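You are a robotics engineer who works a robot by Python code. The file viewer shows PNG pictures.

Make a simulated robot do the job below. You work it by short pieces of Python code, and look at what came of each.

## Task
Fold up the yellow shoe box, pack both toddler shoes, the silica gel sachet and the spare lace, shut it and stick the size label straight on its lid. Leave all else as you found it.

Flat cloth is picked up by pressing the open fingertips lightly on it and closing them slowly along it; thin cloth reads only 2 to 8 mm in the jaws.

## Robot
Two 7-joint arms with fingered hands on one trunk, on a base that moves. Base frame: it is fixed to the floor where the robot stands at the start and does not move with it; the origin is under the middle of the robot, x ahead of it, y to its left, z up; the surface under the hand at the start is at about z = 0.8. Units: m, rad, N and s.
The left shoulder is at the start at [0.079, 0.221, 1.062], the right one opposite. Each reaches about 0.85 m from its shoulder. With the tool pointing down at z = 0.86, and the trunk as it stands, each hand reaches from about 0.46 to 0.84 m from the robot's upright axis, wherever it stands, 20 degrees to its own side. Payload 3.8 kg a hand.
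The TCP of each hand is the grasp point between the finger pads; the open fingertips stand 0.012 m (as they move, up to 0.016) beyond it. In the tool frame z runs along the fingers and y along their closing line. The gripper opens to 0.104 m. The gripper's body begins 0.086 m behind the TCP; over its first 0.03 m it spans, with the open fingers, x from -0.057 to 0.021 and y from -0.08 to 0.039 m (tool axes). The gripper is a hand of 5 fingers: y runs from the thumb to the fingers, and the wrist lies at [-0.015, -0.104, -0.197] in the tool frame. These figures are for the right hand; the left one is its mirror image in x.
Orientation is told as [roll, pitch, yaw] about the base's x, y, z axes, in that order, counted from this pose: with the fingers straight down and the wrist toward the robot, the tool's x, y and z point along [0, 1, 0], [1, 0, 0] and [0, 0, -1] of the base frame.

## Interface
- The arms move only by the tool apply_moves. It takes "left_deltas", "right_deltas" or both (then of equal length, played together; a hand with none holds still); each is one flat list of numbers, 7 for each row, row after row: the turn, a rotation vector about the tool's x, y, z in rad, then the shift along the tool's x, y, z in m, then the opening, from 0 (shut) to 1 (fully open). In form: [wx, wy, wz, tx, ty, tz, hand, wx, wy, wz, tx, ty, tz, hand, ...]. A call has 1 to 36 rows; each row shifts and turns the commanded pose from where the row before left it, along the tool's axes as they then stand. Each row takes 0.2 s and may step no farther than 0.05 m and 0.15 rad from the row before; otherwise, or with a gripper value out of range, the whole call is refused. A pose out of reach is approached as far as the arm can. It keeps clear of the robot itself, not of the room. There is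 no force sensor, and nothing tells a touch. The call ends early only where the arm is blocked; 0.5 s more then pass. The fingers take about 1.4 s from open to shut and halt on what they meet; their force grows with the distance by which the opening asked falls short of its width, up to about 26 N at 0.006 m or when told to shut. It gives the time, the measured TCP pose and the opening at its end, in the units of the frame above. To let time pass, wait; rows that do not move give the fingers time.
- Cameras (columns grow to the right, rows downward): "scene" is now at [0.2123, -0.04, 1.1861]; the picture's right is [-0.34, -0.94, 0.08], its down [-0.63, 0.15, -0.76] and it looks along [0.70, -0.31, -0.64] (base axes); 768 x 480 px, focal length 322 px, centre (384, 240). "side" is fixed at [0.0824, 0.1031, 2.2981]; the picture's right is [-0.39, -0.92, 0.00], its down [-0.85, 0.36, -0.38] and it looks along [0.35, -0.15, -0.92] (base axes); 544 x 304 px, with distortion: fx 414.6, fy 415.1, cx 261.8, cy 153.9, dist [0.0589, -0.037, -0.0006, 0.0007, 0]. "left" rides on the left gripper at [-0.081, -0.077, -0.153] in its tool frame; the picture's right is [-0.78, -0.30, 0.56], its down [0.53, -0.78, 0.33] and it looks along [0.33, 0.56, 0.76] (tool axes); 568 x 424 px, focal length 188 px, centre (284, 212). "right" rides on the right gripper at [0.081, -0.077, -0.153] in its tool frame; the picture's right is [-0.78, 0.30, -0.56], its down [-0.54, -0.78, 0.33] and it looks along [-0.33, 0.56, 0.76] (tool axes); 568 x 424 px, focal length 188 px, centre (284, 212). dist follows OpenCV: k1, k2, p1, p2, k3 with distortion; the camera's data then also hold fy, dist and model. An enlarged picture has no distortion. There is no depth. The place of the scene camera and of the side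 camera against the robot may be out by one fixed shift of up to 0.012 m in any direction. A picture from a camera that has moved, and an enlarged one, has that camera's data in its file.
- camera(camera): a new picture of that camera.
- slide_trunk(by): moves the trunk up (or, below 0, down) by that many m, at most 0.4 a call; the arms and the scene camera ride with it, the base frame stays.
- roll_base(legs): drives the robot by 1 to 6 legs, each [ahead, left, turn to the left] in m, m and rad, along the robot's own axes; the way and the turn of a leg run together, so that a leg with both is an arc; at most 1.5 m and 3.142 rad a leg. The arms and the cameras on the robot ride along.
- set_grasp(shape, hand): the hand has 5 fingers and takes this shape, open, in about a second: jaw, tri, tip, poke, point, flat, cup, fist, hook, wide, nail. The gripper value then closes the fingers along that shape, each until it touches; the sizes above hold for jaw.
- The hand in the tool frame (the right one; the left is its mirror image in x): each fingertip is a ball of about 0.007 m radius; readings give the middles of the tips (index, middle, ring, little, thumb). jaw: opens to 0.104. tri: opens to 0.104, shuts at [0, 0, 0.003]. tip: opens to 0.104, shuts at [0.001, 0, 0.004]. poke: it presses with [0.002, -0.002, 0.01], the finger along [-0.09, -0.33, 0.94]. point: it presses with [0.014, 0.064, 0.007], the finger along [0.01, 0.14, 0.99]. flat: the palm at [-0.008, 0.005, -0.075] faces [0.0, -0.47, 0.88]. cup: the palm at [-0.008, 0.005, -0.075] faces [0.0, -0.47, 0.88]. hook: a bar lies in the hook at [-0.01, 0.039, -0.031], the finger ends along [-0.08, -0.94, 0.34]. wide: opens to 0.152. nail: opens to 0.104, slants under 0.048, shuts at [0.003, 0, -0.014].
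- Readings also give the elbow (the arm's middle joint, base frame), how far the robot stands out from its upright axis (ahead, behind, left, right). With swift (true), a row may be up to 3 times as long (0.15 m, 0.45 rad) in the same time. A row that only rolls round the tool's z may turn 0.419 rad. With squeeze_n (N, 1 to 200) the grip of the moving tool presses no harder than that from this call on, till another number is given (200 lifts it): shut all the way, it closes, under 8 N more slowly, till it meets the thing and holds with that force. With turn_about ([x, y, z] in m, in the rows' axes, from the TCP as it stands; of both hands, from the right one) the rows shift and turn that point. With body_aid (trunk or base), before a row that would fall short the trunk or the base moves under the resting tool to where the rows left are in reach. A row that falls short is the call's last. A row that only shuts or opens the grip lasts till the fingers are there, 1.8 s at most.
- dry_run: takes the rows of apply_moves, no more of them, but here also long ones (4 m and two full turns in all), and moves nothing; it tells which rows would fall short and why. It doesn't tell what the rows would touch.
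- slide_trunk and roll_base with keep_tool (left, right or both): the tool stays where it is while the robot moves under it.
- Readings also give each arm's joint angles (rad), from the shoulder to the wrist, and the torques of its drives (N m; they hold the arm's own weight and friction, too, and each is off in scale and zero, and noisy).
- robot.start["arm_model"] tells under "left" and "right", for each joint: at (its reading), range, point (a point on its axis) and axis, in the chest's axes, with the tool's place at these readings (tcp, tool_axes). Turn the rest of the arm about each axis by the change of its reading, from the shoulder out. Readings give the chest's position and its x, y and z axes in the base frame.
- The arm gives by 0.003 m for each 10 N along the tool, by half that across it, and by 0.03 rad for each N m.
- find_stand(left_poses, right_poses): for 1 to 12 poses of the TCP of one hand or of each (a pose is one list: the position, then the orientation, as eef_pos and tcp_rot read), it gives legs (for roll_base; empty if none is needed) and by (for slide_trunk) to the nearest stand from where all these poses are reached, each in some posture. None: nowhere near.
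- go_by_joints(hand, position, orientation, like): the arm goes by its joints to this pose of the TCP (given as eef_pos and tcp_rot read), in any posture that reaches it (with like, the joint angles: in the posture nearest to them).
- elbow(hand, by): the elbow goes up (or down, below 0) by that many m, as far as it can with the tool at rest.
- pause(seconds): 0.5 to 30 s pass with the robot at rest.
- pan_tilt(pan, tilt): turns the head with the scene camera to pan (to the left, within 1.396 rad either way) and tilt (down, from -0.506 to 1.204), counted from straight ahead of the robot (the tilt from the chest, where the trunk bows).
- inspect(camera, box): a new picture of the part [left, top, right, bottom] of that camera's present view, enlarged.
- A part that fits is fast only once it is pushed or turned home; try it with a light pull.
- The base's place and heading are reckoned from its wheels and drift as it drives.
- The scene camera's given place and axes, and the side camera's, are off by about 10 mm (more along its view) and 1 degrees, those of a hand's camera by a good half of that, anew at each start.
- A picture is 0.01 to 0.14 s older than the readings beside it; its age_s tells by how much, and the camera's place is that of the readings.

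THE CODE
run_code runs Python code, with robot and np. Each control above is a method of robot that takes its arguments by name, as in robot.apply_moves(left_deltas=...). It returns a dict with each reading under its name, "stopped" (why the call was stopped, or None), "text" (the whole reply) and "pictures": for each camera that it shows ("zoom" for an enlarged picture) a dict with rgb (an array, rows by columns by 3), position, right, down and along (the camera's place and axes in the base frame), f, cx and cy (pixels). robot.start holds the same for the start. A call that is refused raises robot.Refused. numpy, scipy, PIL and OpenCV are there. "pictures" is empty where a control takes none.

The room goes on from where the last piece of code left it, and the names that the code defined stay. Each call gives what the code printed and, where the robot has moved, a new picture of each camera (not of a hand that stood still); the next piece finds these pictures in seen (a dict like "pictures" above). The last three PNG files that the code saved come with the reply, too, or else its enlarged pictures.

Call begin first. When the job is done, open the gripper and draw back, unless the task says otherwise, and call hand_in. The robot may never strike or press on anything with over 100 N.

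Request:
begin()

```text
The code runs in /workdir/runs/start0.
time: 0.0
left_eef_pos: [0.4788, 0.4887, 1.0124]
left_tcp_rot: [0.0, 0.001, -0.001]
left_finger_gap: 0.1038
left_shape: jaw
left_fingertips: [[-0.0059, 0.058, 0.0031], [0.011, 0.0593, 0.0041], [0.0282, 0.0597, 0.0001], [0.0432, 0.0576, -0.0188], [-0.0004, -0.0594, 0.0021]]
left_joint angles: [0.463, 1.288, 0.454, 1.794, 1.323, -1.635, 0.094]
left_joint torques: [6.08, 19.45, 4.88, 1.27, 0.01, 0.48, -0.04]
left_elbow: [0.1187, 0.5056, 1.0015]
right_eef_pos: [0.4245, -0.2444, 1.0343]
right_tcp_rot: [-0.001, 0.001, 0.002]
right_finger_gap: 0.1036
right_shape: jaw
right_fingertips: [[0.0052, 0.0577, 0.0023], [-0.0106, 0.0593, 0.0038], [-0.028, 0.0595, -0.0002], [-0.0428, 0.0568, -0.0191], [0.0004, -0.0586, 0.0019]]
right_joint angles: [0.393, 1.932, 0.396, 2.347, 1.714, -1.26, 0.911]
right_joint torques: [5.12, 7.65, 4.29, -4.42, -0.48, 0.49, 0.05]
right_elbow: [0.0882, -0.489, 1.1814]
trunk travel left (down, up): [-0.15, 0.306]
robot x, y, heading: [0.0008, 0.0003, -0.003]
stands out: [0.555, 0.316, 0.566, 0.567]
chest position: [0.0415, -0.0002, 1.0718]
chest axes: [[0.97, 0.0, -0.2429], [0.0, 1.0, -0.0001], [0.2429, 0.0001, 0.97]]
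head pan, tilt: [-0.353, 0.466]
at 0 s; pictures: scene, right, left, side
```

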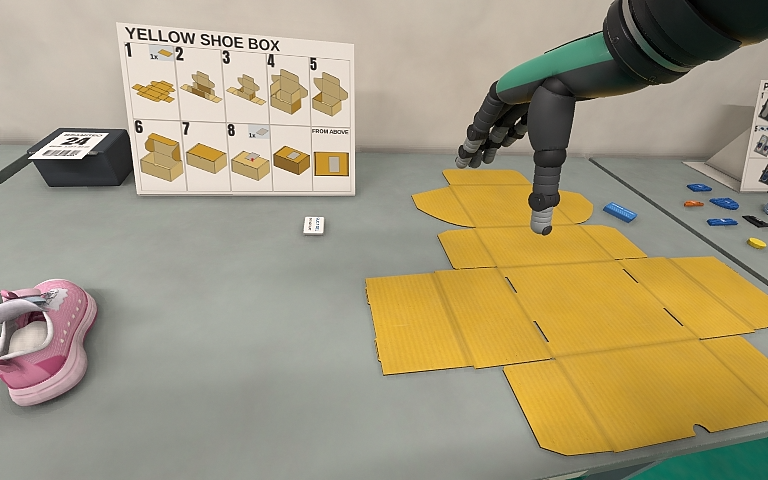

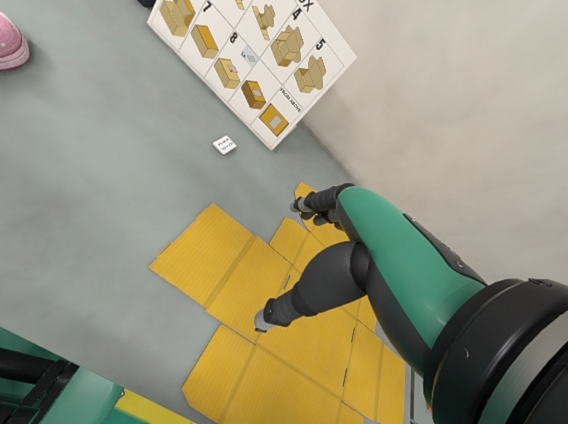

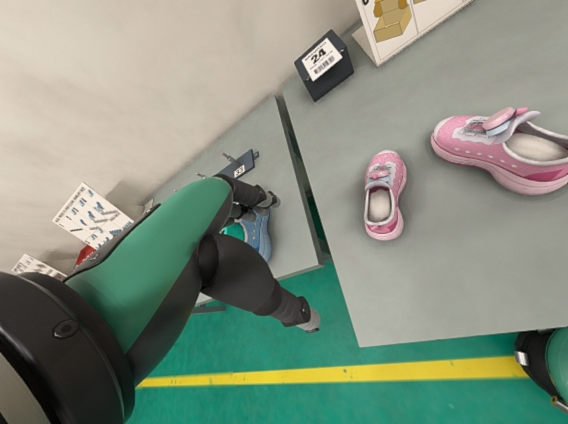

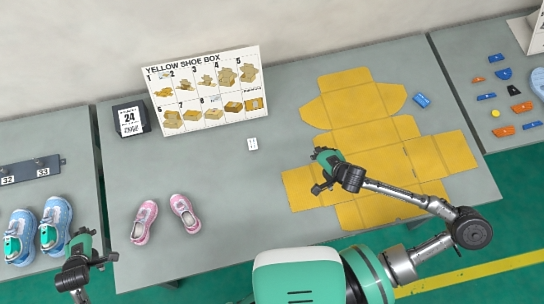

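```python
import os, time
print(os.getcwd()); print(robot.start.keys())
for k,v in robot.start['pictures'].items():
    print(k,{a:b for a,b in v.items() if a!='rgb'})
print(robot.start['arm_model'])
from PIL import Image
r=robot.inspect(camera='scene',box=[110,15,370,200])
print(r['text'])
z=r['pictures']['zoom'];print(z['rgb'].shape)
Image.fromarray(z['rgb']).save('a.png')
r=robot.inspect(camera='side',box=[270,50,500,250])
Image.fromarray(r['pictures']['zoom']['rgb']).save('b.png')
```

```text
/workdir/runs/start0
dict_keys(['stopped', 'text', 'time', 'left_eef_pos', 'left_tcp_rot', 'left_finger_gap', 'left_shape', 'left_fingertips', 'left_joint angles', 'left_joint torques', 'left_elbow', 'right_eef_pos', 'right_tcp_rot', 'right_finger_gap', 'right_shape', 'right_fingertips', 'right_joint angles', 'right_joint torques', 'right_elbow', 'trunk travel left (down, up)', 'robot x, y, heading', 'stands out', 'chest position', 'chest axes', 'head pan, tilt', 'pictures', 'arm_model'])
scene {'position': array([ 0.2123, -0.04  ,  1.1861]), 'right': array([-0.335 , -0.9385,  0.084 ]), 'down': array([-0.6257,  0.1549, -0.7646]), 'along': array([ 0.7045, -0.3087, -0.6391]), 'f': 322.3, 'cx': 384.0, 'cy': 240.0, 'age_s': 0.036}
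right {'position': array([ 0.3458, -0.1619,  1.1866]), 'right': array([ 0.2976, -0.776 ,  0.5562]), 'down': array([-0.7764, -0.5357, -0.332 ]), 'along': array([ 0.5556, -0.3329, -0.7619]), 'f': 188.5, 'cx': 284.0, 'cy': 212.0, 'age_s': 0.04}
left {'position': array([0.4018, 0.4073, 1.1639]), 'right': array([-0.2943, -0.7766, -0.557 ]), 'down': array([-0.7777,  0.5334, -0.3328]), 'along': array([ 0.5556,  0.3352, -0.7609]), 'f': 188.5, 'cx': 284.0, 'cy': 212.0, 'age_s': 0.025}
side {'position': array([0.0824, 0.1031, 2.2981]), 'right': array([-0.3931, -0.9195,  0.    ]), 'down': array([-0.8492,  0.3631, -0.3836]), 'along': array([ 0.3527, -0.1508, -0.9235]), 'f': 414.6, 'cx': 261.8, 'cy': 153.9, 'fy': 415.1, 'dist': array([ 0.0589, -0.037 , -0.0006,  0.0007,  0.    ]), 'model': 'radial', 'age_s': 0.085}
{'left': {'at': [0.46199, 1.28893, 0.45379, 1.7949, 1.32313, -1.63607, 0.09477], 'range': [[-1.15192, 2.96706], [-0.40143, 2.56563], [-2.56563, 2.56563], [0.03491, 2.51327], [-2.86234, 2.86234], [-2.00713, 2.00713], [-3.00197, 3.00197]], 'point': [[0.0397, 0.152, 0.0002], [0.0397, 0.221, 0.0002], [0.0506, 0.3052, -0.0216], [0.0942, 0.5051, -0.0495], [0.162, 0.5237, 0.0338], [0.29, 0.5026, 0.2153], [0.3327, 0.5027, 0.1807]], 'axis': [[0.0, -1.0, -0.0001], [0.8951, 0.0, 0.4459], [-0.124, -0.9605, 0.249], [0.7774, -0.25, -0.5772], [-0.5737, 0.0945, -0.8136], [-0.0595, -0.9955, -0.0737], [-0.7778, -0.0001, 0.6285]], 'slides': [False, False, False, False, False, False, False], 'tcp': [0.4392, 0.4877, 0.0493], 'tool_axes': [[0.0, 1.0, 0.0002], [0.9701, 0.0, 0.2429], [0.2429, 0.0002, -0.9701]]}, 'right': {'at': [0.39322, 1.9319, 0.39689, 2.34712, 1.71356, -1.26065, 0.91141], 'range': [[-1.15192, 2.96706], [-0.40143, 2.56563], [-2.56563, 2.56563], [0.03491, 2.51327], [-2.86234, 2.86234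], [-2.00713, 2.00713], [-3.00197, 3.00197]], 'point': [[0.0397, -0.1521, 0.0002], [0.0397, -0.2212, 0.0002], [0.0278, -0.3031, 0.0288], [0.0213, -0.4903, 0.1158], [0.0965, -0.4282, 0.1644], [0.2312, -0.2603, 0.2229], [0.274, -0.2603, 0.1883]], 'axis': [[0.0, -1.0, -0.0001], [-0.9236, 0.0, -0.3834], [-0.1354, -0.9356, 0.3262], [-0.6878, 0.3257, 0.6487], [0.6037, 0.7529, 0.262], [0.4969, -0.6124, 0.6149], [0.7779, 0.0003, -0.6284]], 'slides': [False, False, False, False, False, False, False], 'tcp': [0.3804, -0.2452, 0.0569], 'tool_axes': [[-0.0005, 1.0, -0.0001], [0.97, 0.0005, 0.2431], [0.2431, 0.0, -0.97]]}}
2.59 times; it has an f, cx and cy of its own
(480, 768, 3)
at 0 s; pictures: a.png, b.png
```

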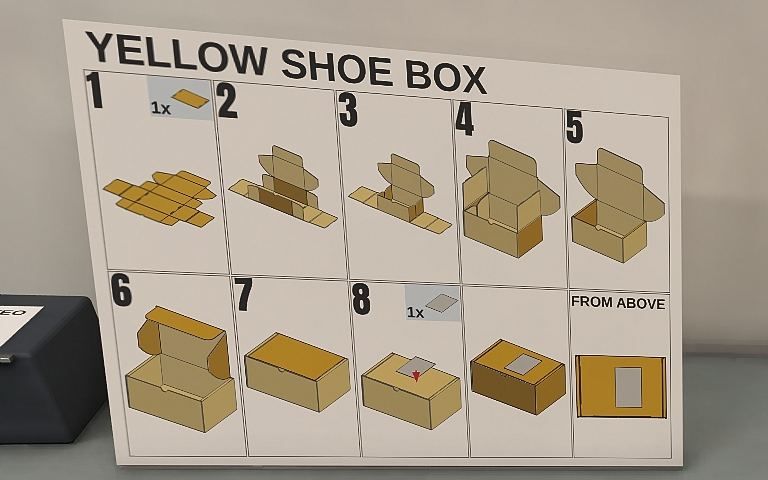

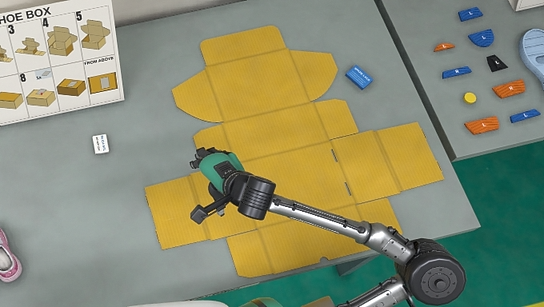

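```python
def zoom(cam,box,name):
    r=robot.inspect(camera=cam,box=box)
    z=r['pictures']['zoom']
    Image.fromarray(z['rgb']).save(name)
    return z
zoom('scene',[120,40,248,120],'a.png')
zoom('scene',[222,45,350,125],'b.png')
zoom('scene',[128,115,256,195],'c.png')
```

```text
at 0 s; pictures: a.png, b.png, c.png
```

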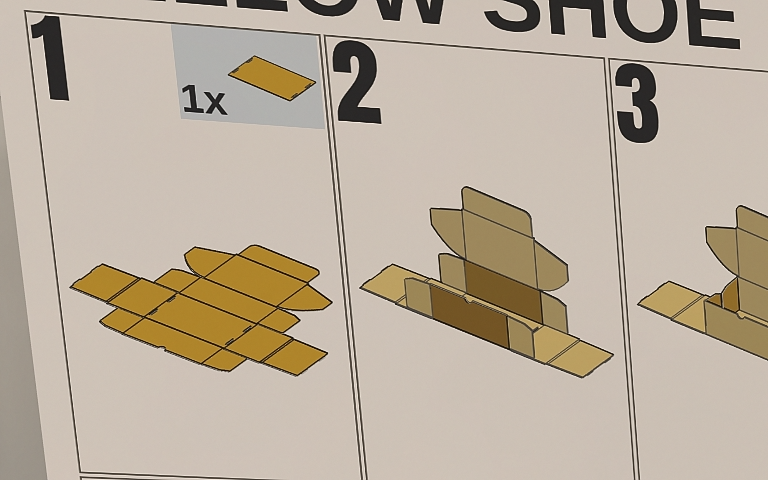

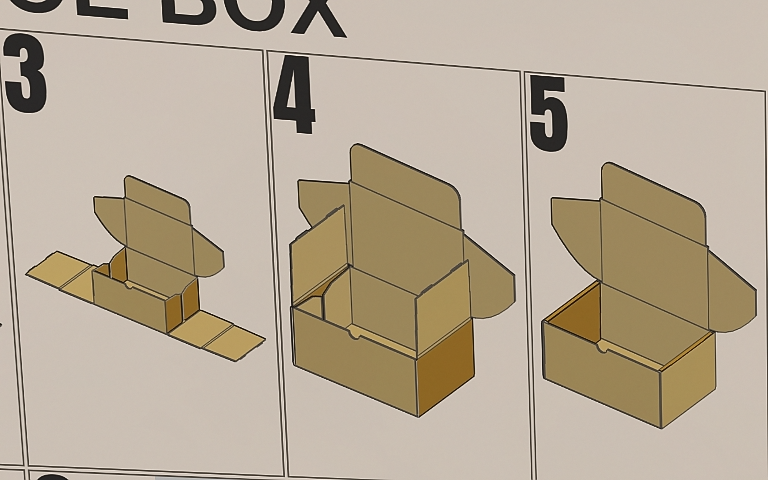

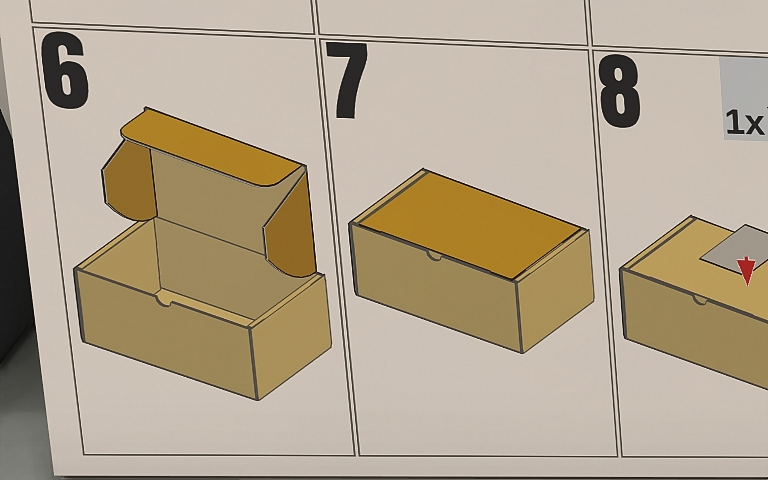

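```python
zoom('scene',[228,115,356,195],'a.png')
zoom('scene',[15,115,143,195],'b.png')
zoom('side',[90,90,180,140],'c.png')
```

```text
at 0 s; pictures: a.png, b.png, c.png
```

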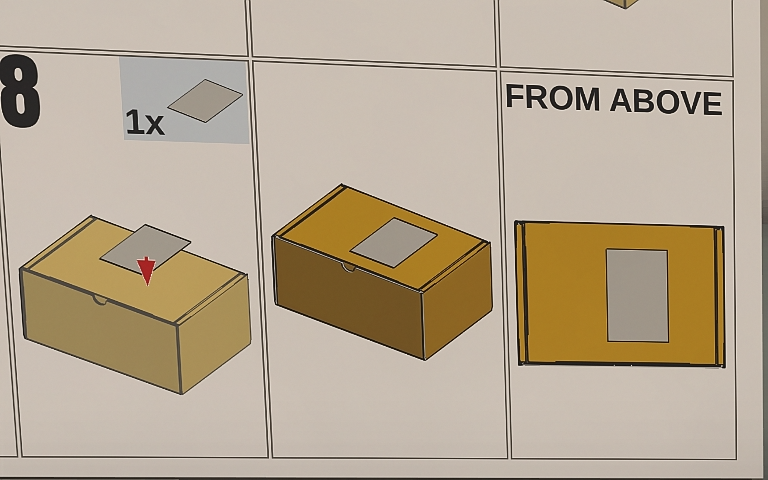

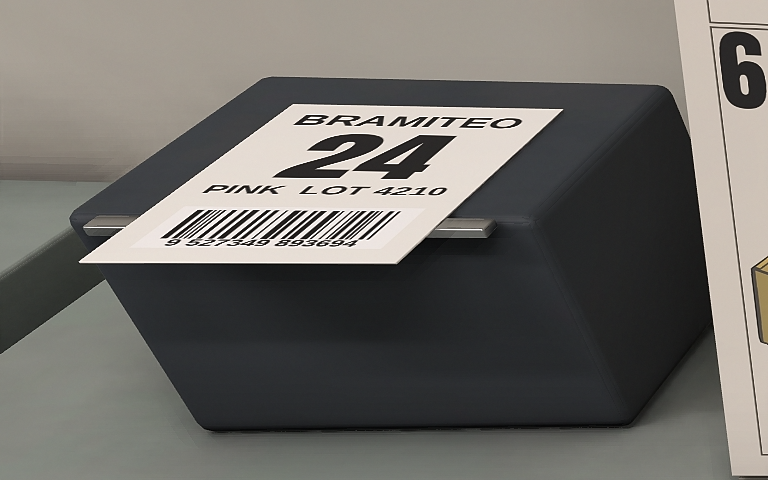

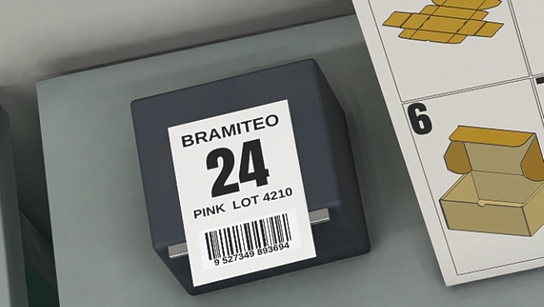

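```python
import cv2
from scipy.spatial.transform import Rotation as Rot
np.set_printoptions(precision=4,suppress=True,linewidth=150)
def ray(c,u,v):
    if 'dist' in c and c.get('dist') is not None:
        K=np.array([[c['f'],0,c['cx']],[0,c.get('fy',c['f']),c['cy']],[0,0,1]])
        x,y=cv2.undistortPoints(np.array([[[u,v]]],float),K,np.array(c['dist'],float))[0,0]
    else:
        x=(u-c['cx'])/c['f']; y=(v-c['cy'])/c['f']
    d=np.array(c['along'])+x*np.array(c['right'])+y*np.array(c['down'])
    return np.array(c['position']),d/np.linalg.norm(d)
def onz(c,u,v,z=0.8):
    o,d=ray(c,u,v); return o+d*(z-o[2])/d[2]
def proj(c,P):
    P=np.atleast_2d(np.array(P,float))-np.array(c['position'])
    X=np.stack([P@np.array(c['right']),P@np.array(c['down']),P@np.array(c['along'])],1)
    if 'dist' in c and c.get('dist') is not None:
        K=np.array([[c['f'],0,c['cx']],[0,c.get('fy',c['f']),c['cy']],[0,0,1]])
        return cv2.projectPoints(X,np.zeros(3),np.zeros(3),K,np.array(c['dist'],float))[0][:,0]
    return np.stack([c['cx']+c['f']*X[:,0]/X[:,2],c['cy']+c['f']*X[:,1]/X[:,2]],1)
def tri(obs):
    A=np.zeros((3,3));b=np.zeros(3)
    for c,u,v in obs:
        o,d=ray(c,u,v);M=np.eye(3)-np.outer(d,d);A+=M;b+=M@o
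    p=np.linalg.solve(A,b)
    return p,[float(np.linalg.norm(np.cross(p-ray(c,u,v)[0],ray(c,u,v)[1]))) for c,u,v in obs]
S=robot.start['pictures']
for n,(u,v) in dict(tFL=(115,293),tFR=(503,197),tBL=(96,101),tBR=(425,34),sachet=(252,144),lace=(421,100),shoe1=(144,222),shoe2=(185,213)).items():
    print(n,onz(S['side'],u,v))
print(tri([(S['side'],252.5,144),(S['scene'],314,226),(S['right'],224,145)]))
print(tri([(S['side'],281,172),(S['scene'],365,279),(S['right'],213,203)]))
print(tri([(S['side'],292,212),(S['scene'],383,375),(S['right'],149,266)]))
print(tri([(S['scene'],365,279),(S['right'],213,203)]))
print(tri([(S['scene'],383,375),(S['right'],149,266)]))
```

```text
tFL [0.3801 0.5192 0.8   ]
tFR [ 0.146  -0.8924  0.8   ]
tBL [1.1366 0.3907 0.8   ]
tBR [ 0.8959 -1.0224  0.8   ]
sachet [ 0.7087 -0.1226  0.8   ]
lace [ 0.6177 -0.8347  0.8   ]
shoe1 [0.5764 0.359  0.8   ]
shoe2 [0.5492 0.2114 0.8   ]
(array([ 0.7029, -0.1148,  0.8009]), [0.010051808415031132, 0.007338162133360595, 0.008548625693725198])
(array([ 0.5523, -0.1708,  0.7954]), [0.010779678512706677, 0.007399620178684661, 0.009136020755986551])
(array([ 0.3875, -0.142 ,  0.8116]), [0.011109796430938413, 0.00786108362001283, 0.005850507768890187])
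(array([ 0.5399, -0.1638,  0.8087]), [0.005463197060000712, 0.005463197060000745])
(array([ 0.3846, -0.1379,  0.8075]), [0.00391088392265335, 0.003910883922653319])
at 0 s; pictures: none, as the robot has not moved
```

```python
R0=np.array([[0,1,0],[1,0,0],[0,0,-1.]]).T
def rpy2R(r): return Rot.from_euler('xyz',r).as_matrix()@R0
def R2rpy(R): return Rot.from_matrix(R@R0.T).as_euler('xyz')
ST={'r':robot.start}
def upd(r):
    if 'left_eef_pos' in r: ST['r']=r
    return r
def pose(h):
    r=ST['r']; return np.array(r[h+'_eef_pos']),rpy2R(r[h+'_tcp_rot'])
r=upd(robot.pan_tilt(pan=-0.9,tilt=0.65))
print(r['text'])
z=zoom('scene',[0,0,768,480],'a.png')
```

```text
time: 1.4
left_eef_pos: [0.4787, 0.4887, 1.0124]
left_tcp_rot: [0.0, 0.001, -0.001]
left_finger_gap: 0.1038
left_shape: jaw
left_fingertips: [[-0.0059, 0.058, 0.0031], [0.011, 0.0593, 0.0041], [0.0282, 0.0597, 0.0001], [0.0432, 0.0576, -0.0188], [-0.0004, -0.0594, 0.0021]]
left_joint angles: [0.463, 1.288, 0.454, 1.794, 1.323, -1.635, 0.094]
left_joint torques: [6.0, 19.32, 5.02, 1.16, 0.02, 0.48, -0.03]
left_elbow: [0.1187, 0.5056, 1.0015]
right_eef_pos: [0.4245, -0.2444, 1.0343]
right_tcp_rot: [-0.001, 0.001, 0.002]
right_finger_gap: 0.1036
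right_shape: jaw
right_fingertips: [[0.0052, 0.0577, 0.0023], [-0.0106, 0.0593, 0.0038], [-0.028, 0.0595, -0.0002], [-0.0428, 0.0568, -0.0191], [0.0004, -0.0586, 0.0019]]
right_joint angles: [0.393, 1.932, 0.396, 2.347, 1.714, -1.26, 0.911]
right_joint torques: [4.96, 7.73, 4.37, -4.51, -0.49, 0.49, 0.06]
right_elbow: [0.0882, -0.489, 1.1814]
trunk travel left (down, up): [-0.15, 0.306]
robot x, y, heading: [0.0008, 0.0003, -0.003]
stands out: [0.555, 0.316, 0.566, 0.567]
chest position: [0.0415, -0.0002, 1.0719]
chest axes: [[0.97, 0.0, -0.2429], [0.0, 1.0, -0.0001], [0.2429, 0.0001, 0.97]]
head pan, tilt: [-0.901, 0.648]
at 1 s; pictures: scene, side, a.png
```

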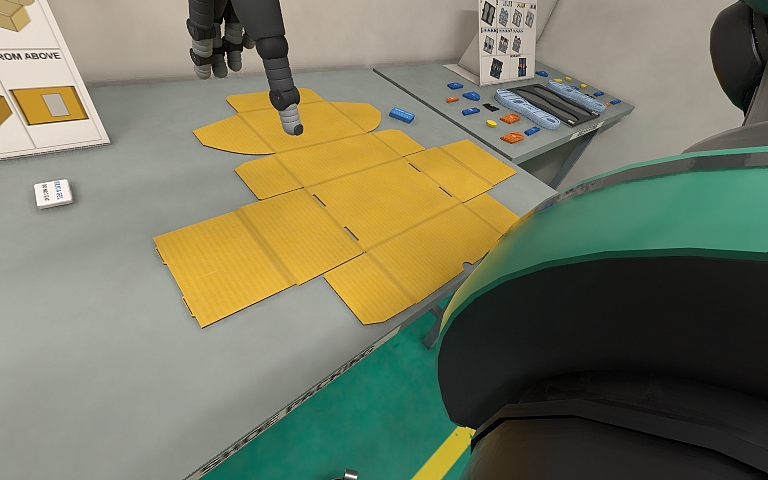

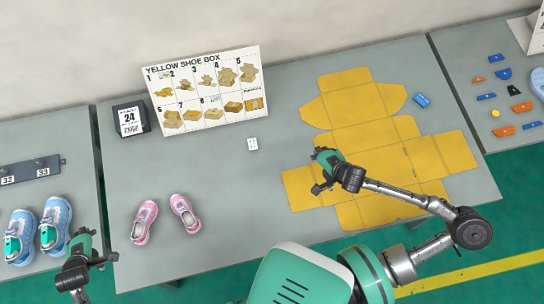

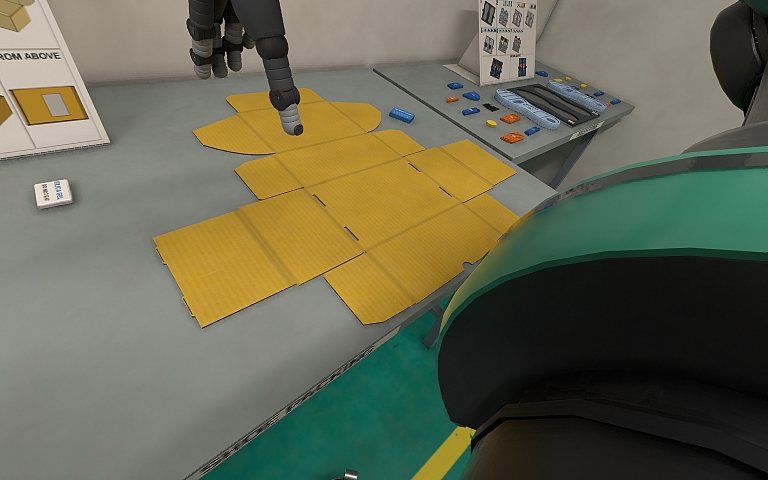

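```python
zoom('scene',[135,215,327,335],'a.png')
zoom('scene',[280,180,520,330],'b.png')
zoom('scene',[180,70,440,220],'c.png')
```

```text
at 1 s; pictures: a.png, b.png, c.png
```

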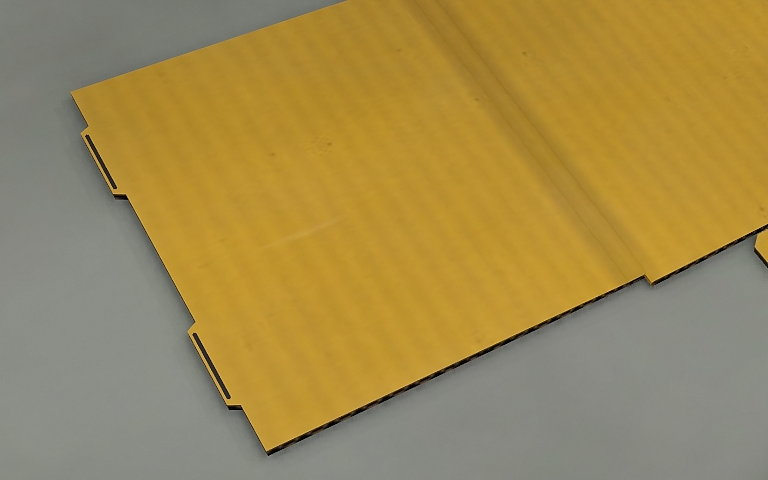

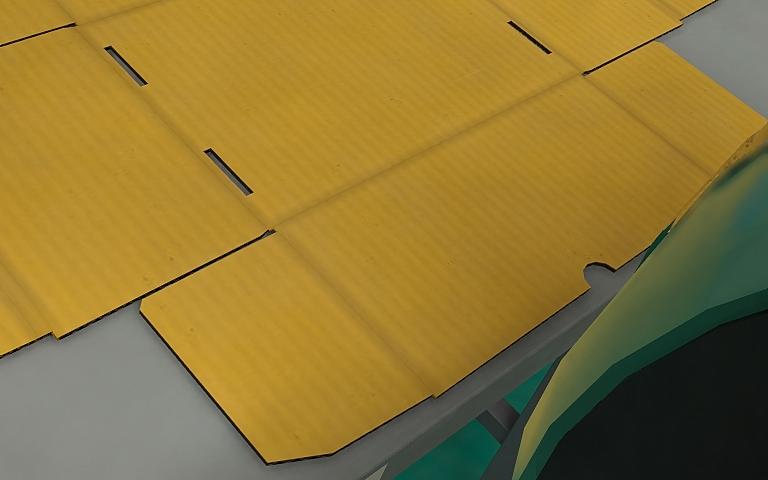

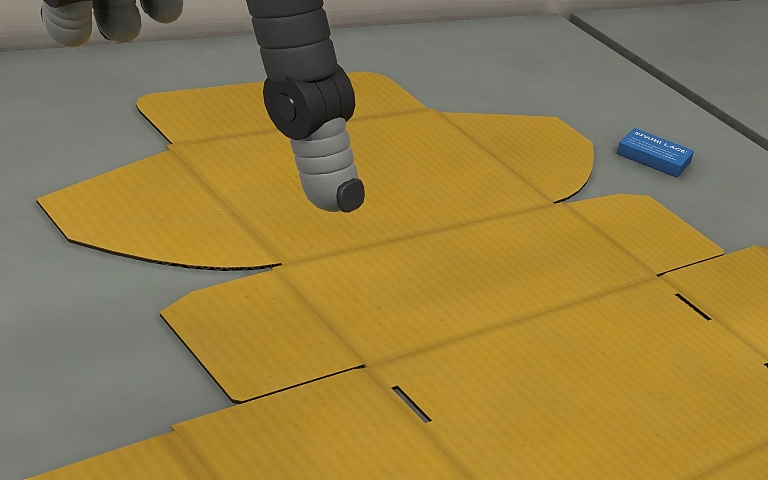

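```python
CMD={h:list(pose(h))+[1.0] for h in ('left','right')}
def sync(h=None):
    for k in ([h] if h else ['left','right']):
        p,R=pose(k); CMD[k][0]=p; CMD[k][1]=R
def interp(p0,R0_,g0,p1,R1,g1,step,rstep,nmin=1):
    rv=Rot.from_matrix(R0_.T@R1).as_rotvec()
    n=max(nmin,int(np.ceil(np.linalg.norm(p1-p0)/step-1e-9)),int(np.ceil(np.linalg.norm(rv)/rstep-1e-9)))
    return [(p0+(p1-p0)*i/n,R0_@Rot.from_rotvec(rv*i/n).as_matrix(),g0+(g1-g0)*i/n) for i in range(1,n+1)]
def torows(h,path,start=None):
    p,R,g=start if start is not None else CMD[h]; rows=[]
    for (q,Q,gg) in path:
        rows+=list(Rot.from_matrix(R.T@Q).as_rotvec())+list(R.T@(q-p))+[float(np.clip(gg,0,1))]
        p,R=q,Q
    return [float(x) for x in rows]
def status(hs=('left','right')):
    r=ST['r']
    for h in hs:
        p,R=pose(h)
        print(h,'p',p,'rpy',np.array(r[h+'_tcp_rot']),'gap',r[h+'_finger_gap'],'err mm',np.round((p-CMD[h][0])*1000,1),'rerr',round(float(np.linalg.norm(Rot.from_matrix(CMD[h][1].T@R).as_rotvec())),3))
def play(paths,quiet=False,**kw):
    n=max(len(v) for v in paths.values())
    paths={h:list(v)+[v[-1]]*(n-len(v)) for h,v in paths.items()}
    for i in range(0,n,36):
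        a={h+'_deltas':torows(h,v[i:i+36]) for h,v in paths.items()}
        r=upd(robot.apply_moves(**a,**kw))
        for h,v in paths.items(): CMD[h]=[np.array(v[i:i+36][-1][0]),v[i:i+36][-1][1],v[i:i+36][-1][2]]
        if r['stopped']:
            print('STOPPED',r['stopped']); status(paths.keys())
            for h in paths: sync(h)
            return r
    if not quiet: status(paths.keys())
    return r
def mkpath(h,wps,step=0.03,rstep=0.12,start=None):
    p,R,g=start if start is not None else CMD[h]; out=[]
    for w in wps:
        q=p if w[0] is None else np.array(w[0],float)
        Q=R if len(w)<2 or w[1] is None else w[1]
        gg=g if len(w)<3 or w[2] is None else w[2]
        out+=interp(p,R,g,q,Q,gg,w[3] if len(w)>3 else step,rstep); p,R,g=q,Q,gg
    return out
def mv(h,p=None,R=None,g=None,step=0.03,rstep=0.12,**kw):
    return play({h:mkpath(h,[(p,R,g)],step,rstep)},**kw)
def dry(h,wps):
    r=robot.dry_run(**{h+'_deltas':torows(h,mkpath(h,wps,step=0.3,rstep=0.5))}); print(r['text']); return r
TH=np.radians(-9.4)
def rect(c,x0,x1,y0,y1,z=0.802,res=0.001,th=0.0,org=(0,0),grid=0.05):
    # picture: up=+x', right=-y'
    xs=np.arange(x1,x0,-res); ys=np.arange(y1,y0,-res)
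    X,Y=np.meshgrid(xs,ys,indexing='ij')
    W=np.stack([org[0]+np.cos(th)*X-np.sin(th)*Y,org[1]+np.sin(th)*X+np.cos(th)*Y,np.full_like(X,z)],-1).reshape(-1,3)
    uv=proj(c,W).reshape(X.shape+(2,)).astype(np.float32)-0.5
    im=cv2.remap(np.ascontiguousarray(c['rgb']),uv[...,0],uv[...,1],cv2.INTER_CUBIC)
    if grid:
        ov=im.copy()
        for gx in np.arange(np.ceil(x0/grid)*grid,x1,grid):
            v=int(round((x1-gx)/res)); cv2.line(ov,(0,v),(im.shape[1],v),(255,0,0),1); cv2.putText(im,'%.2f'%gx,(2,v-2),0,0.35,(255,0,0),1)
        for gy in np.arange(np.ceil(y0/grid)*grid,y1,grid):
            u=int(round((y1-gy)/res)); cv2.line(ov,(u,0),(u,im.shape[0]),(255,0,0),1); cv2.putText(im,'%.2f'%gy,(u+2,10),0,0.35,(255,0,0),1)
        im=cv2.addWeighted(im,0.75,ov,0.25,0)
    return im
def save(im,n): Image.fromarray(im).save(n)
r=mv('right',[0.50,-0.05,1.10],rpy2R([0,0,0.3]))
print(r['text'])
```

```text
right p [ 0.4984 -0.0527  1.1006] rpy [ 0.001 -0.003  0.294] gap 0.1036 err mm [-1.6 -2.7  0.6] rerr 0.007
time: 3.6
left_eef_pos: [0.4785, 0.4882, 1.0124]
left_tcp_rot: [0.0, 0.001, -0.001]
left_finger_gap: 0.1038
left_shape: jaw
left_fingertips: [[-0.0059, 0.058, 0.0031], [0.011, 0.0593, 0.0041], [0.0282, 0.0597, 0.0001], [0.0432, 0.0576, -0.0188], [-0.0004, -0.0594, 0.0021]]
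left_joint angles: [0.459, 1.286, 0.454, 1.796, 1.321, -1.635, 0.094]
left_joint torques: [6.14, 19.64, 5.03, 1.08, -0.01, 0.48, -0.04]
left_elbow: [0.1187, 0.5056, 1.0015]
right_eef_pos: [0.4984, -0.0527, 1.1006]
right_tcp_rot: [0.001, -0.003, 0.294]
right_finger_gap: 0.1036
right_shape: jaw
right_fingertips: [[0.0052, 0.0577, 0.0023], [-0.0106, 0.0593, 0.0038], [-0.028, 0.0595, -0.0002], [-0.0428, 0.0568, -0.0191], [0.0004, -0.0586, 0.0019]]
right_joint angles: [-0.318, 2.51, 1.134, 1.864, 1.897, -1.136, 0.866]
right_joint torques: [10.05, 0.82, 4.2, -5.27, -0.5, 0.62, 0.09]
right_elbow: [0.2242, -0.3723, 1.2687]
right joints allow a turn about the tool's z of: [0.349, -1.396]
trunk travel left (down, up): [-0.15, 0.306]
robot x, y, heading: [0.0008, 0.0003, -0.003]
stands out: [0.577, 0.316, 0.566, 0.445]
chest position: [0.0401, -0.0015, 1.072]
chest axes: [[0.9703, 0.0, -0.2419], [0.0, 1.0, 0.0002], [0.2419, -0.0002, 0.9703]]
head pan, tilt: [-0.901, 0.648]
at 4 s; pictures: scene, right, side
```

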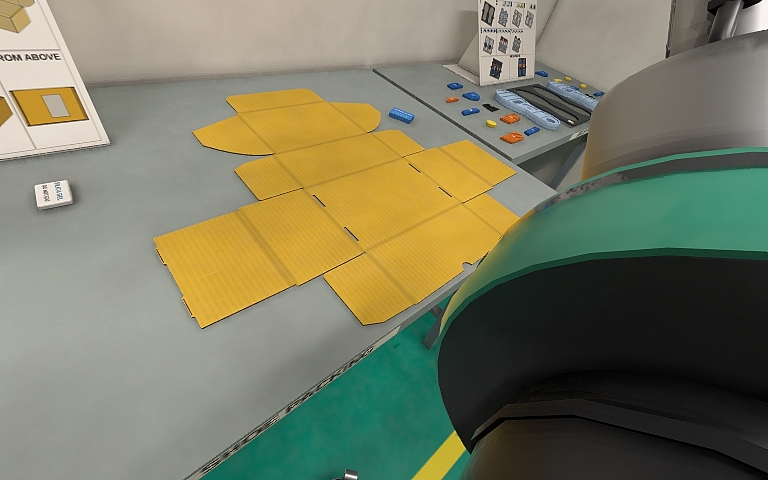

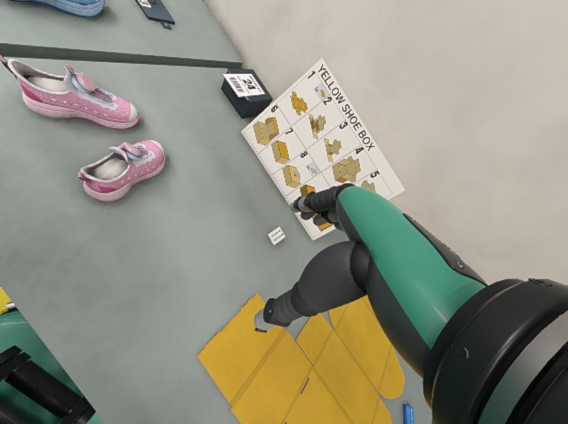

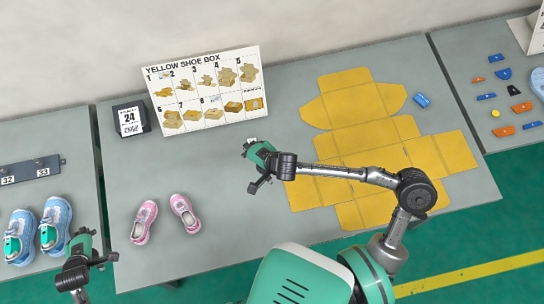

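```python
zs=zoom('scene',[130,70,550,332],'z.png')
im=rect(zs,0.25,0.98,-0.85,0.0,th=TH,res=0.001)
save(im,'a.png')
zd=zoom('side',[270,50,500,250],'z.png')
im=rect(zd,0.25,0.98,-0.85,0.0,th=TH,res=0.001)
save(im,'b.png')
os.remove('z.png')
```

```text
at 4 s; pictures: a.png, b.png
```

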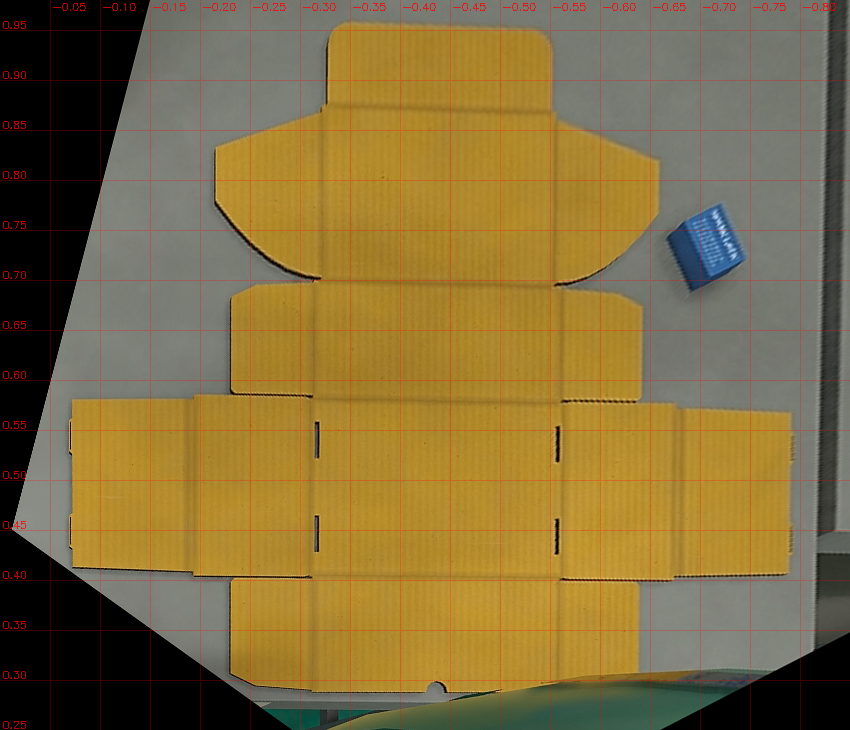

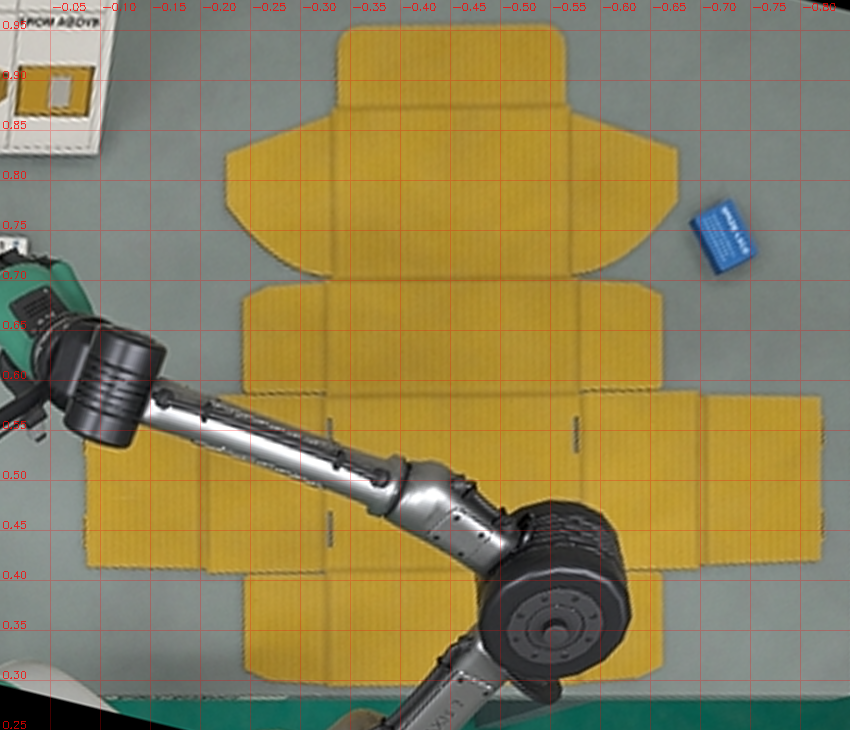

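```python
r=upd(robot.roll_base(legs=[[-0.12,0,0],[0,0,TH+0.003],[0,-0.425,0]]))
sync()
print(r['text'])
r=upd(robot.pan_tilt(pan=0,tilt=0.5))
```

```text
time: 8.2
left_eef_pos: [0.3646, -0.0139, 1.0128]
left_tcp_rot: [0.0, 0.0, -0.165]
left_finger_gap: 0.1038
left_shape: jaw
left_fingertips: [[-0.0059, 0.058, 0.0031], [0.011, 0.0593, 0.0041], [0.0282, 0.0597, 0.0001], [0.0432, 0.0576, -0.0188], [-0.0004, -0.0594, 0.0021]]
left_joint angles: [0.459, 1.286, 0.454, 1.796, 1.321, -1.635, 0.094]
left_joint torques: [6.1, 19.12, 4.92, 1.23, -0.02, 0.47, -0.03]
left_elbow: [0.0129, 0.0649, 1.0014]
right_eef_pos: [0.2948, -0.5479, 1.0999]
right_tcp_rot: [0.002, -0.003, 0.13]
right_finger_gap: 0.1038
right_shape: jaw
right_fingertips: [[0.0052, 0.0577, 0.0023], [-0.0106, 0.0593, 0.0038], [-0.028, 0.0595, -0.0002], [-0.0428, 0.0568, -0.0191], [0.0004, -0.0586, 0.0019]]
right_joint angles: [-0.316, 2.51, 1.133, 1.866, 1.897, -1.136, 0.867]
right_joint torques: [9.66, 0.84, 4.46, -5.59, -0.41, 0.59, 0.06]
right_elbow: [-0.0289, -0.8175, 1.2696]
trunk travel left (down, up): [-0.151, 0.306]
robot x, y, heading: [-0.187, -0.4156, -0.173]
stands out: [0.576, 0.362, 0.566, 0.446]
chest position: [-0.1485, -0.4227, 1.0728]
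chest axes: [[0.9571, -0.1595, -0.242], [0.1645, 0.9864, 0.0006], [0.2386, -0.0404, 0.9703]]
head pan, tilt: [-0.901, 0.648]
at 10 s; pictures: scene, right, left, side
```

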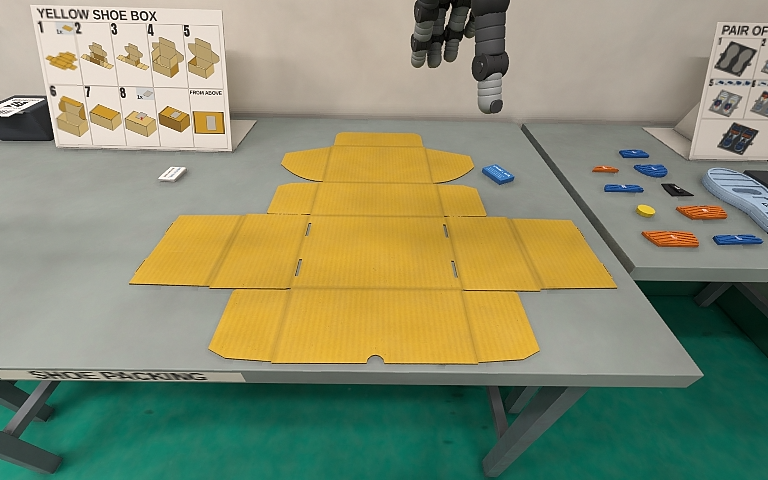

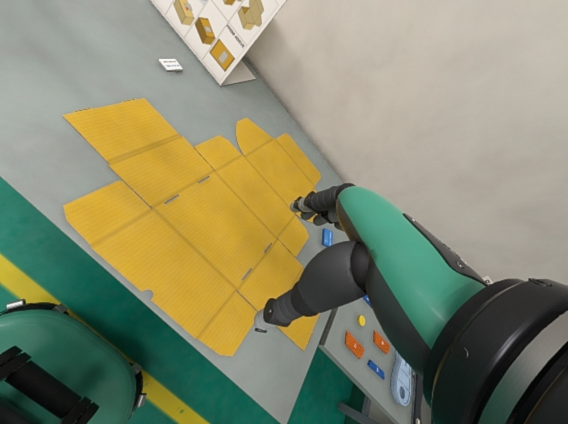

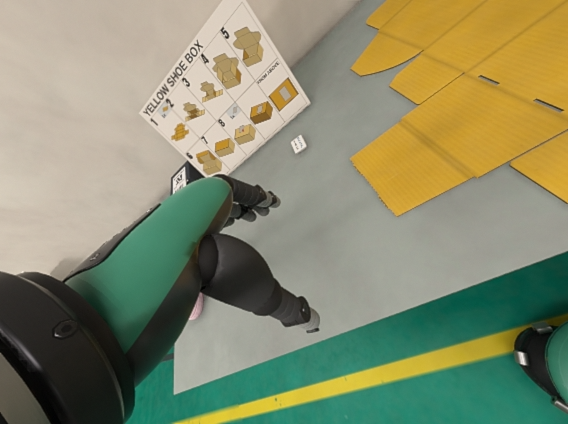

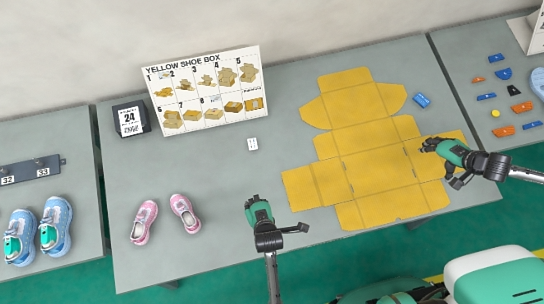

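```python
RT=Rot.from_euler('z',TH).as_matrix(); OT=RT@np.array([0,-0.445,0])
def toT(p): return RT.T@(np.array(p)-OT)
def toB(p): return RT@np.array(p)+OT
def pose(h):
    r=ST['r']; return toT(r[h+'_eef_pos']),RT.T@rpy2R(r[h+'_tcp_rot'])
def camT(c):
    d=dict(c); d['position']=toT(c['position'])
    for k in ('right','down','along'): d[k]=RT.T@np.array(c[k])
    return d
def tips(h):
    p,R=pose(h); return p+np.array(ST['r'][h+'_fingertips'])@R.T
def status(hs=('left','right')):
    r=ST['r']
    for h in hs:
        p,R=pose(h)
        print(h,'p',p,'rpy deg',np.round(np.degrees(R2rpy(R)),1),'gap',r[h+'_finger_gap'],'err mm',np.round((p-CMD[h][0])*1000,1),'rerr',round(float(np.linalg.norm(Rot.from_matrix(CMD[h][1].T@R).as_rotvec())),3),'q',np.round(r[h+'_joint angles'],2))
def zoom(cam,box,name=None):
    z=camT(robot.inspect(camera=cam,box=box)['pictures']['zoom'])
    if name: save(z['rgb'],name)
    return z
def shot(cam,name=None):
    z=camT(robot.camera(camera=cam)['pictures'][cam])
    if name: save(z['rgb'],name)
    return z
def D(r=0,p=0,y=0): return rpy2R(np.radians([r,p,y]))
def shape(h,s):
    r=upd(robot.set_grasp(shape=s,hand=h)); CMD[h][2]=1.0; return r
sync(); status()
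print(toT(list(ST['r']['robot x, y, heading'][:2])+[0]))
c=shot('scene'); print({k:v for k,v in c.items() if k!='rgb'})
save(rect(c,0.25,0.98,-0.42,0.42),'a.png')
shape('right','nail')
mv('right',[0.45,-0.08,1.0],D(0,0,60),0.3)
print(ST['r']['right_fingertips'])
```

```text
left p [0.3608 0.4918 1.0127] rpy deg [ 0.   0.  -0.1] gap 0.1038 err mm [0. 0. 0.] rerr 0.0 q [ 0.46  1.29  0.45  1.8   1.32 -1.64  0.09]
right p [ 0.3797 -0.0463  1.1006] rpy deg [ 0.1 -0.2 16.8] gap 0.1038 err mm [0. 0. 0.] rerr 0.0 q [-0.32  2.51  1.13  1.87  1.9  -1.14  0.87]
[-0.1166  0.0048  0.    ]
{'position': array([0.0989, 0.0052, 1.1816]), 'right': array([-0.0017, -1.    ,  0.0002]), 'down': array([-0.6771,  0.0009, -0.7359]), 'along': array([ 0.7358, -0.0014, -0.6771]), 'f': 322.3, 'cx': 384.0, 'cy': 240.0, 'age_s': 0.024}
right p [ 0.4493 -0.0801  0.9987] rpy deg [-0.3 -0.1 59.8] gap 0.0342 err mm [-0.7 -0.1 -1.3] rerr 0.006 q [-0.78  2.38  1.24  1.63  2.12 -0.98 -0.28]
[[0.0022, 0.0231, -0.0134], [-0.0088, -0.0034, -0.0474], [-0.0249, -0.0071, -0.055], [-0.0362, -0.008, -0.0616], [0.0028, -0.0238, -0.0158]]
at 13 s; pictures: scene, right, side, a.png
```

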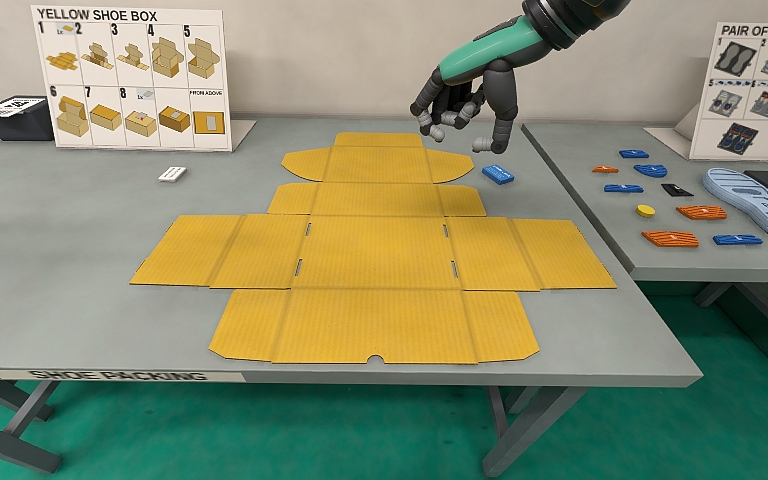

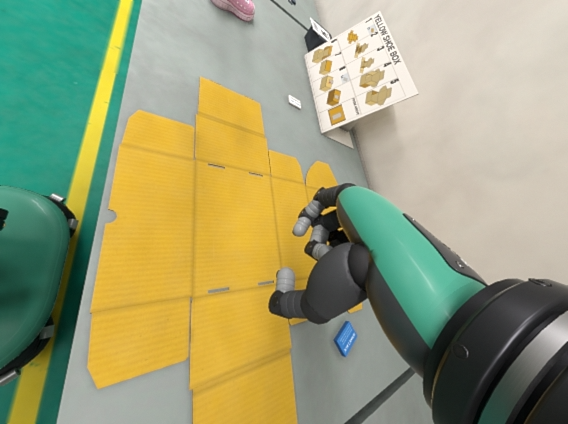

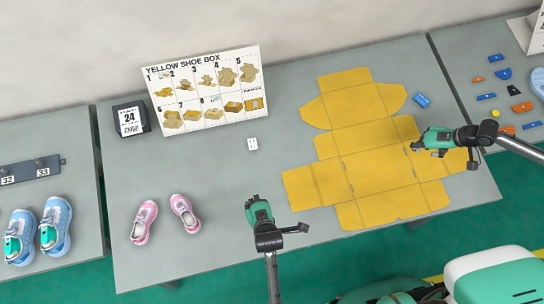

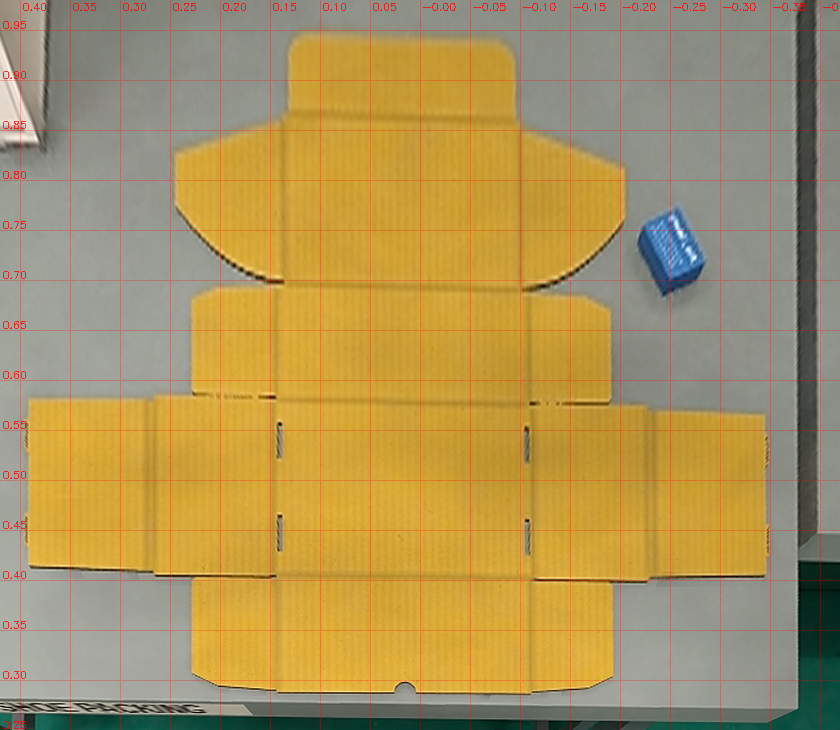

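```python
mv('right',[0.40,0.0,1.08],D(0,0,90),0.3)
ims=[]
for g in (1.0,0.6,0.45,0.0):
    mv('right',g=g,quiet=True)
    print(g,ST['r']['right_finger_gap'],ST['r']['right_fingertips'])
    c=shot('scene'); uv=proj(c,pose('right')[0]+[0,0,0.04])[0]
    z=zoom('scene',[int(uv[0]-112),max(0,int(uv[1]-70)),int(uv[0]+112),max(0,int(uv[1]-70))+140])
    im=z['rgb'].copy()
    for t in proj(z,tips('right')): cv2.circle(im,(int(t[0]),int(t[1])),3,(255,0,0),-1)
    ims.append(im)
save(np.vstack([np.hstack(ims[:2]),np.hstack(ims[2:])]),'a.png')
```

```text
right p [ 0.4092 -0.0166  1.0658] rpy deg [-0.2  0.1 84.6] gap 0.0302 err mm [  9.2 -16.6 -14.2] rerr 0.094 q [-0.87  2.56  1.54  1.45  2.26 -1.28 -0.58]
1.0 0.102 [[-0.0005, 0.0574, 0.001], [-0.0088, -0.0034, -0.0474], [-0.0249, -0.0071, -0.055], [-0.0362, -0.008, -0.0616], [0.0, -0.06, 0.0022]]
0.6 0.0627 [[0.0001, 0.038, -0.0029], [-0.0088, -0.0034, -0.0474], [-0.0249, -0.0071, -0.055], [-0.0362, -0.008, -0.0616], [0.0005, -0.0399, -0.0035]]
0.45 0.0458 [[0.0006, 0.0287, -0.0139], [-0.0088, -0.0034, -0.0474], [-0.0248, -0.0065, -0.0556], [-0.0362, -0.008, -0.0616], [0.0019, -0.0295, -0.0144]]
0.0 0.0001 [[0.0044, 0.0044, -0.0127], [-0.0088, -0.0034, -0.0474], [-0.0254, -0.007, -0.0552], [-0.0362, -0.008, -0.0616], [0.0035, -0.0068, -0.014]]
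at 21 s; pictures: scene, right, side, a.png
```

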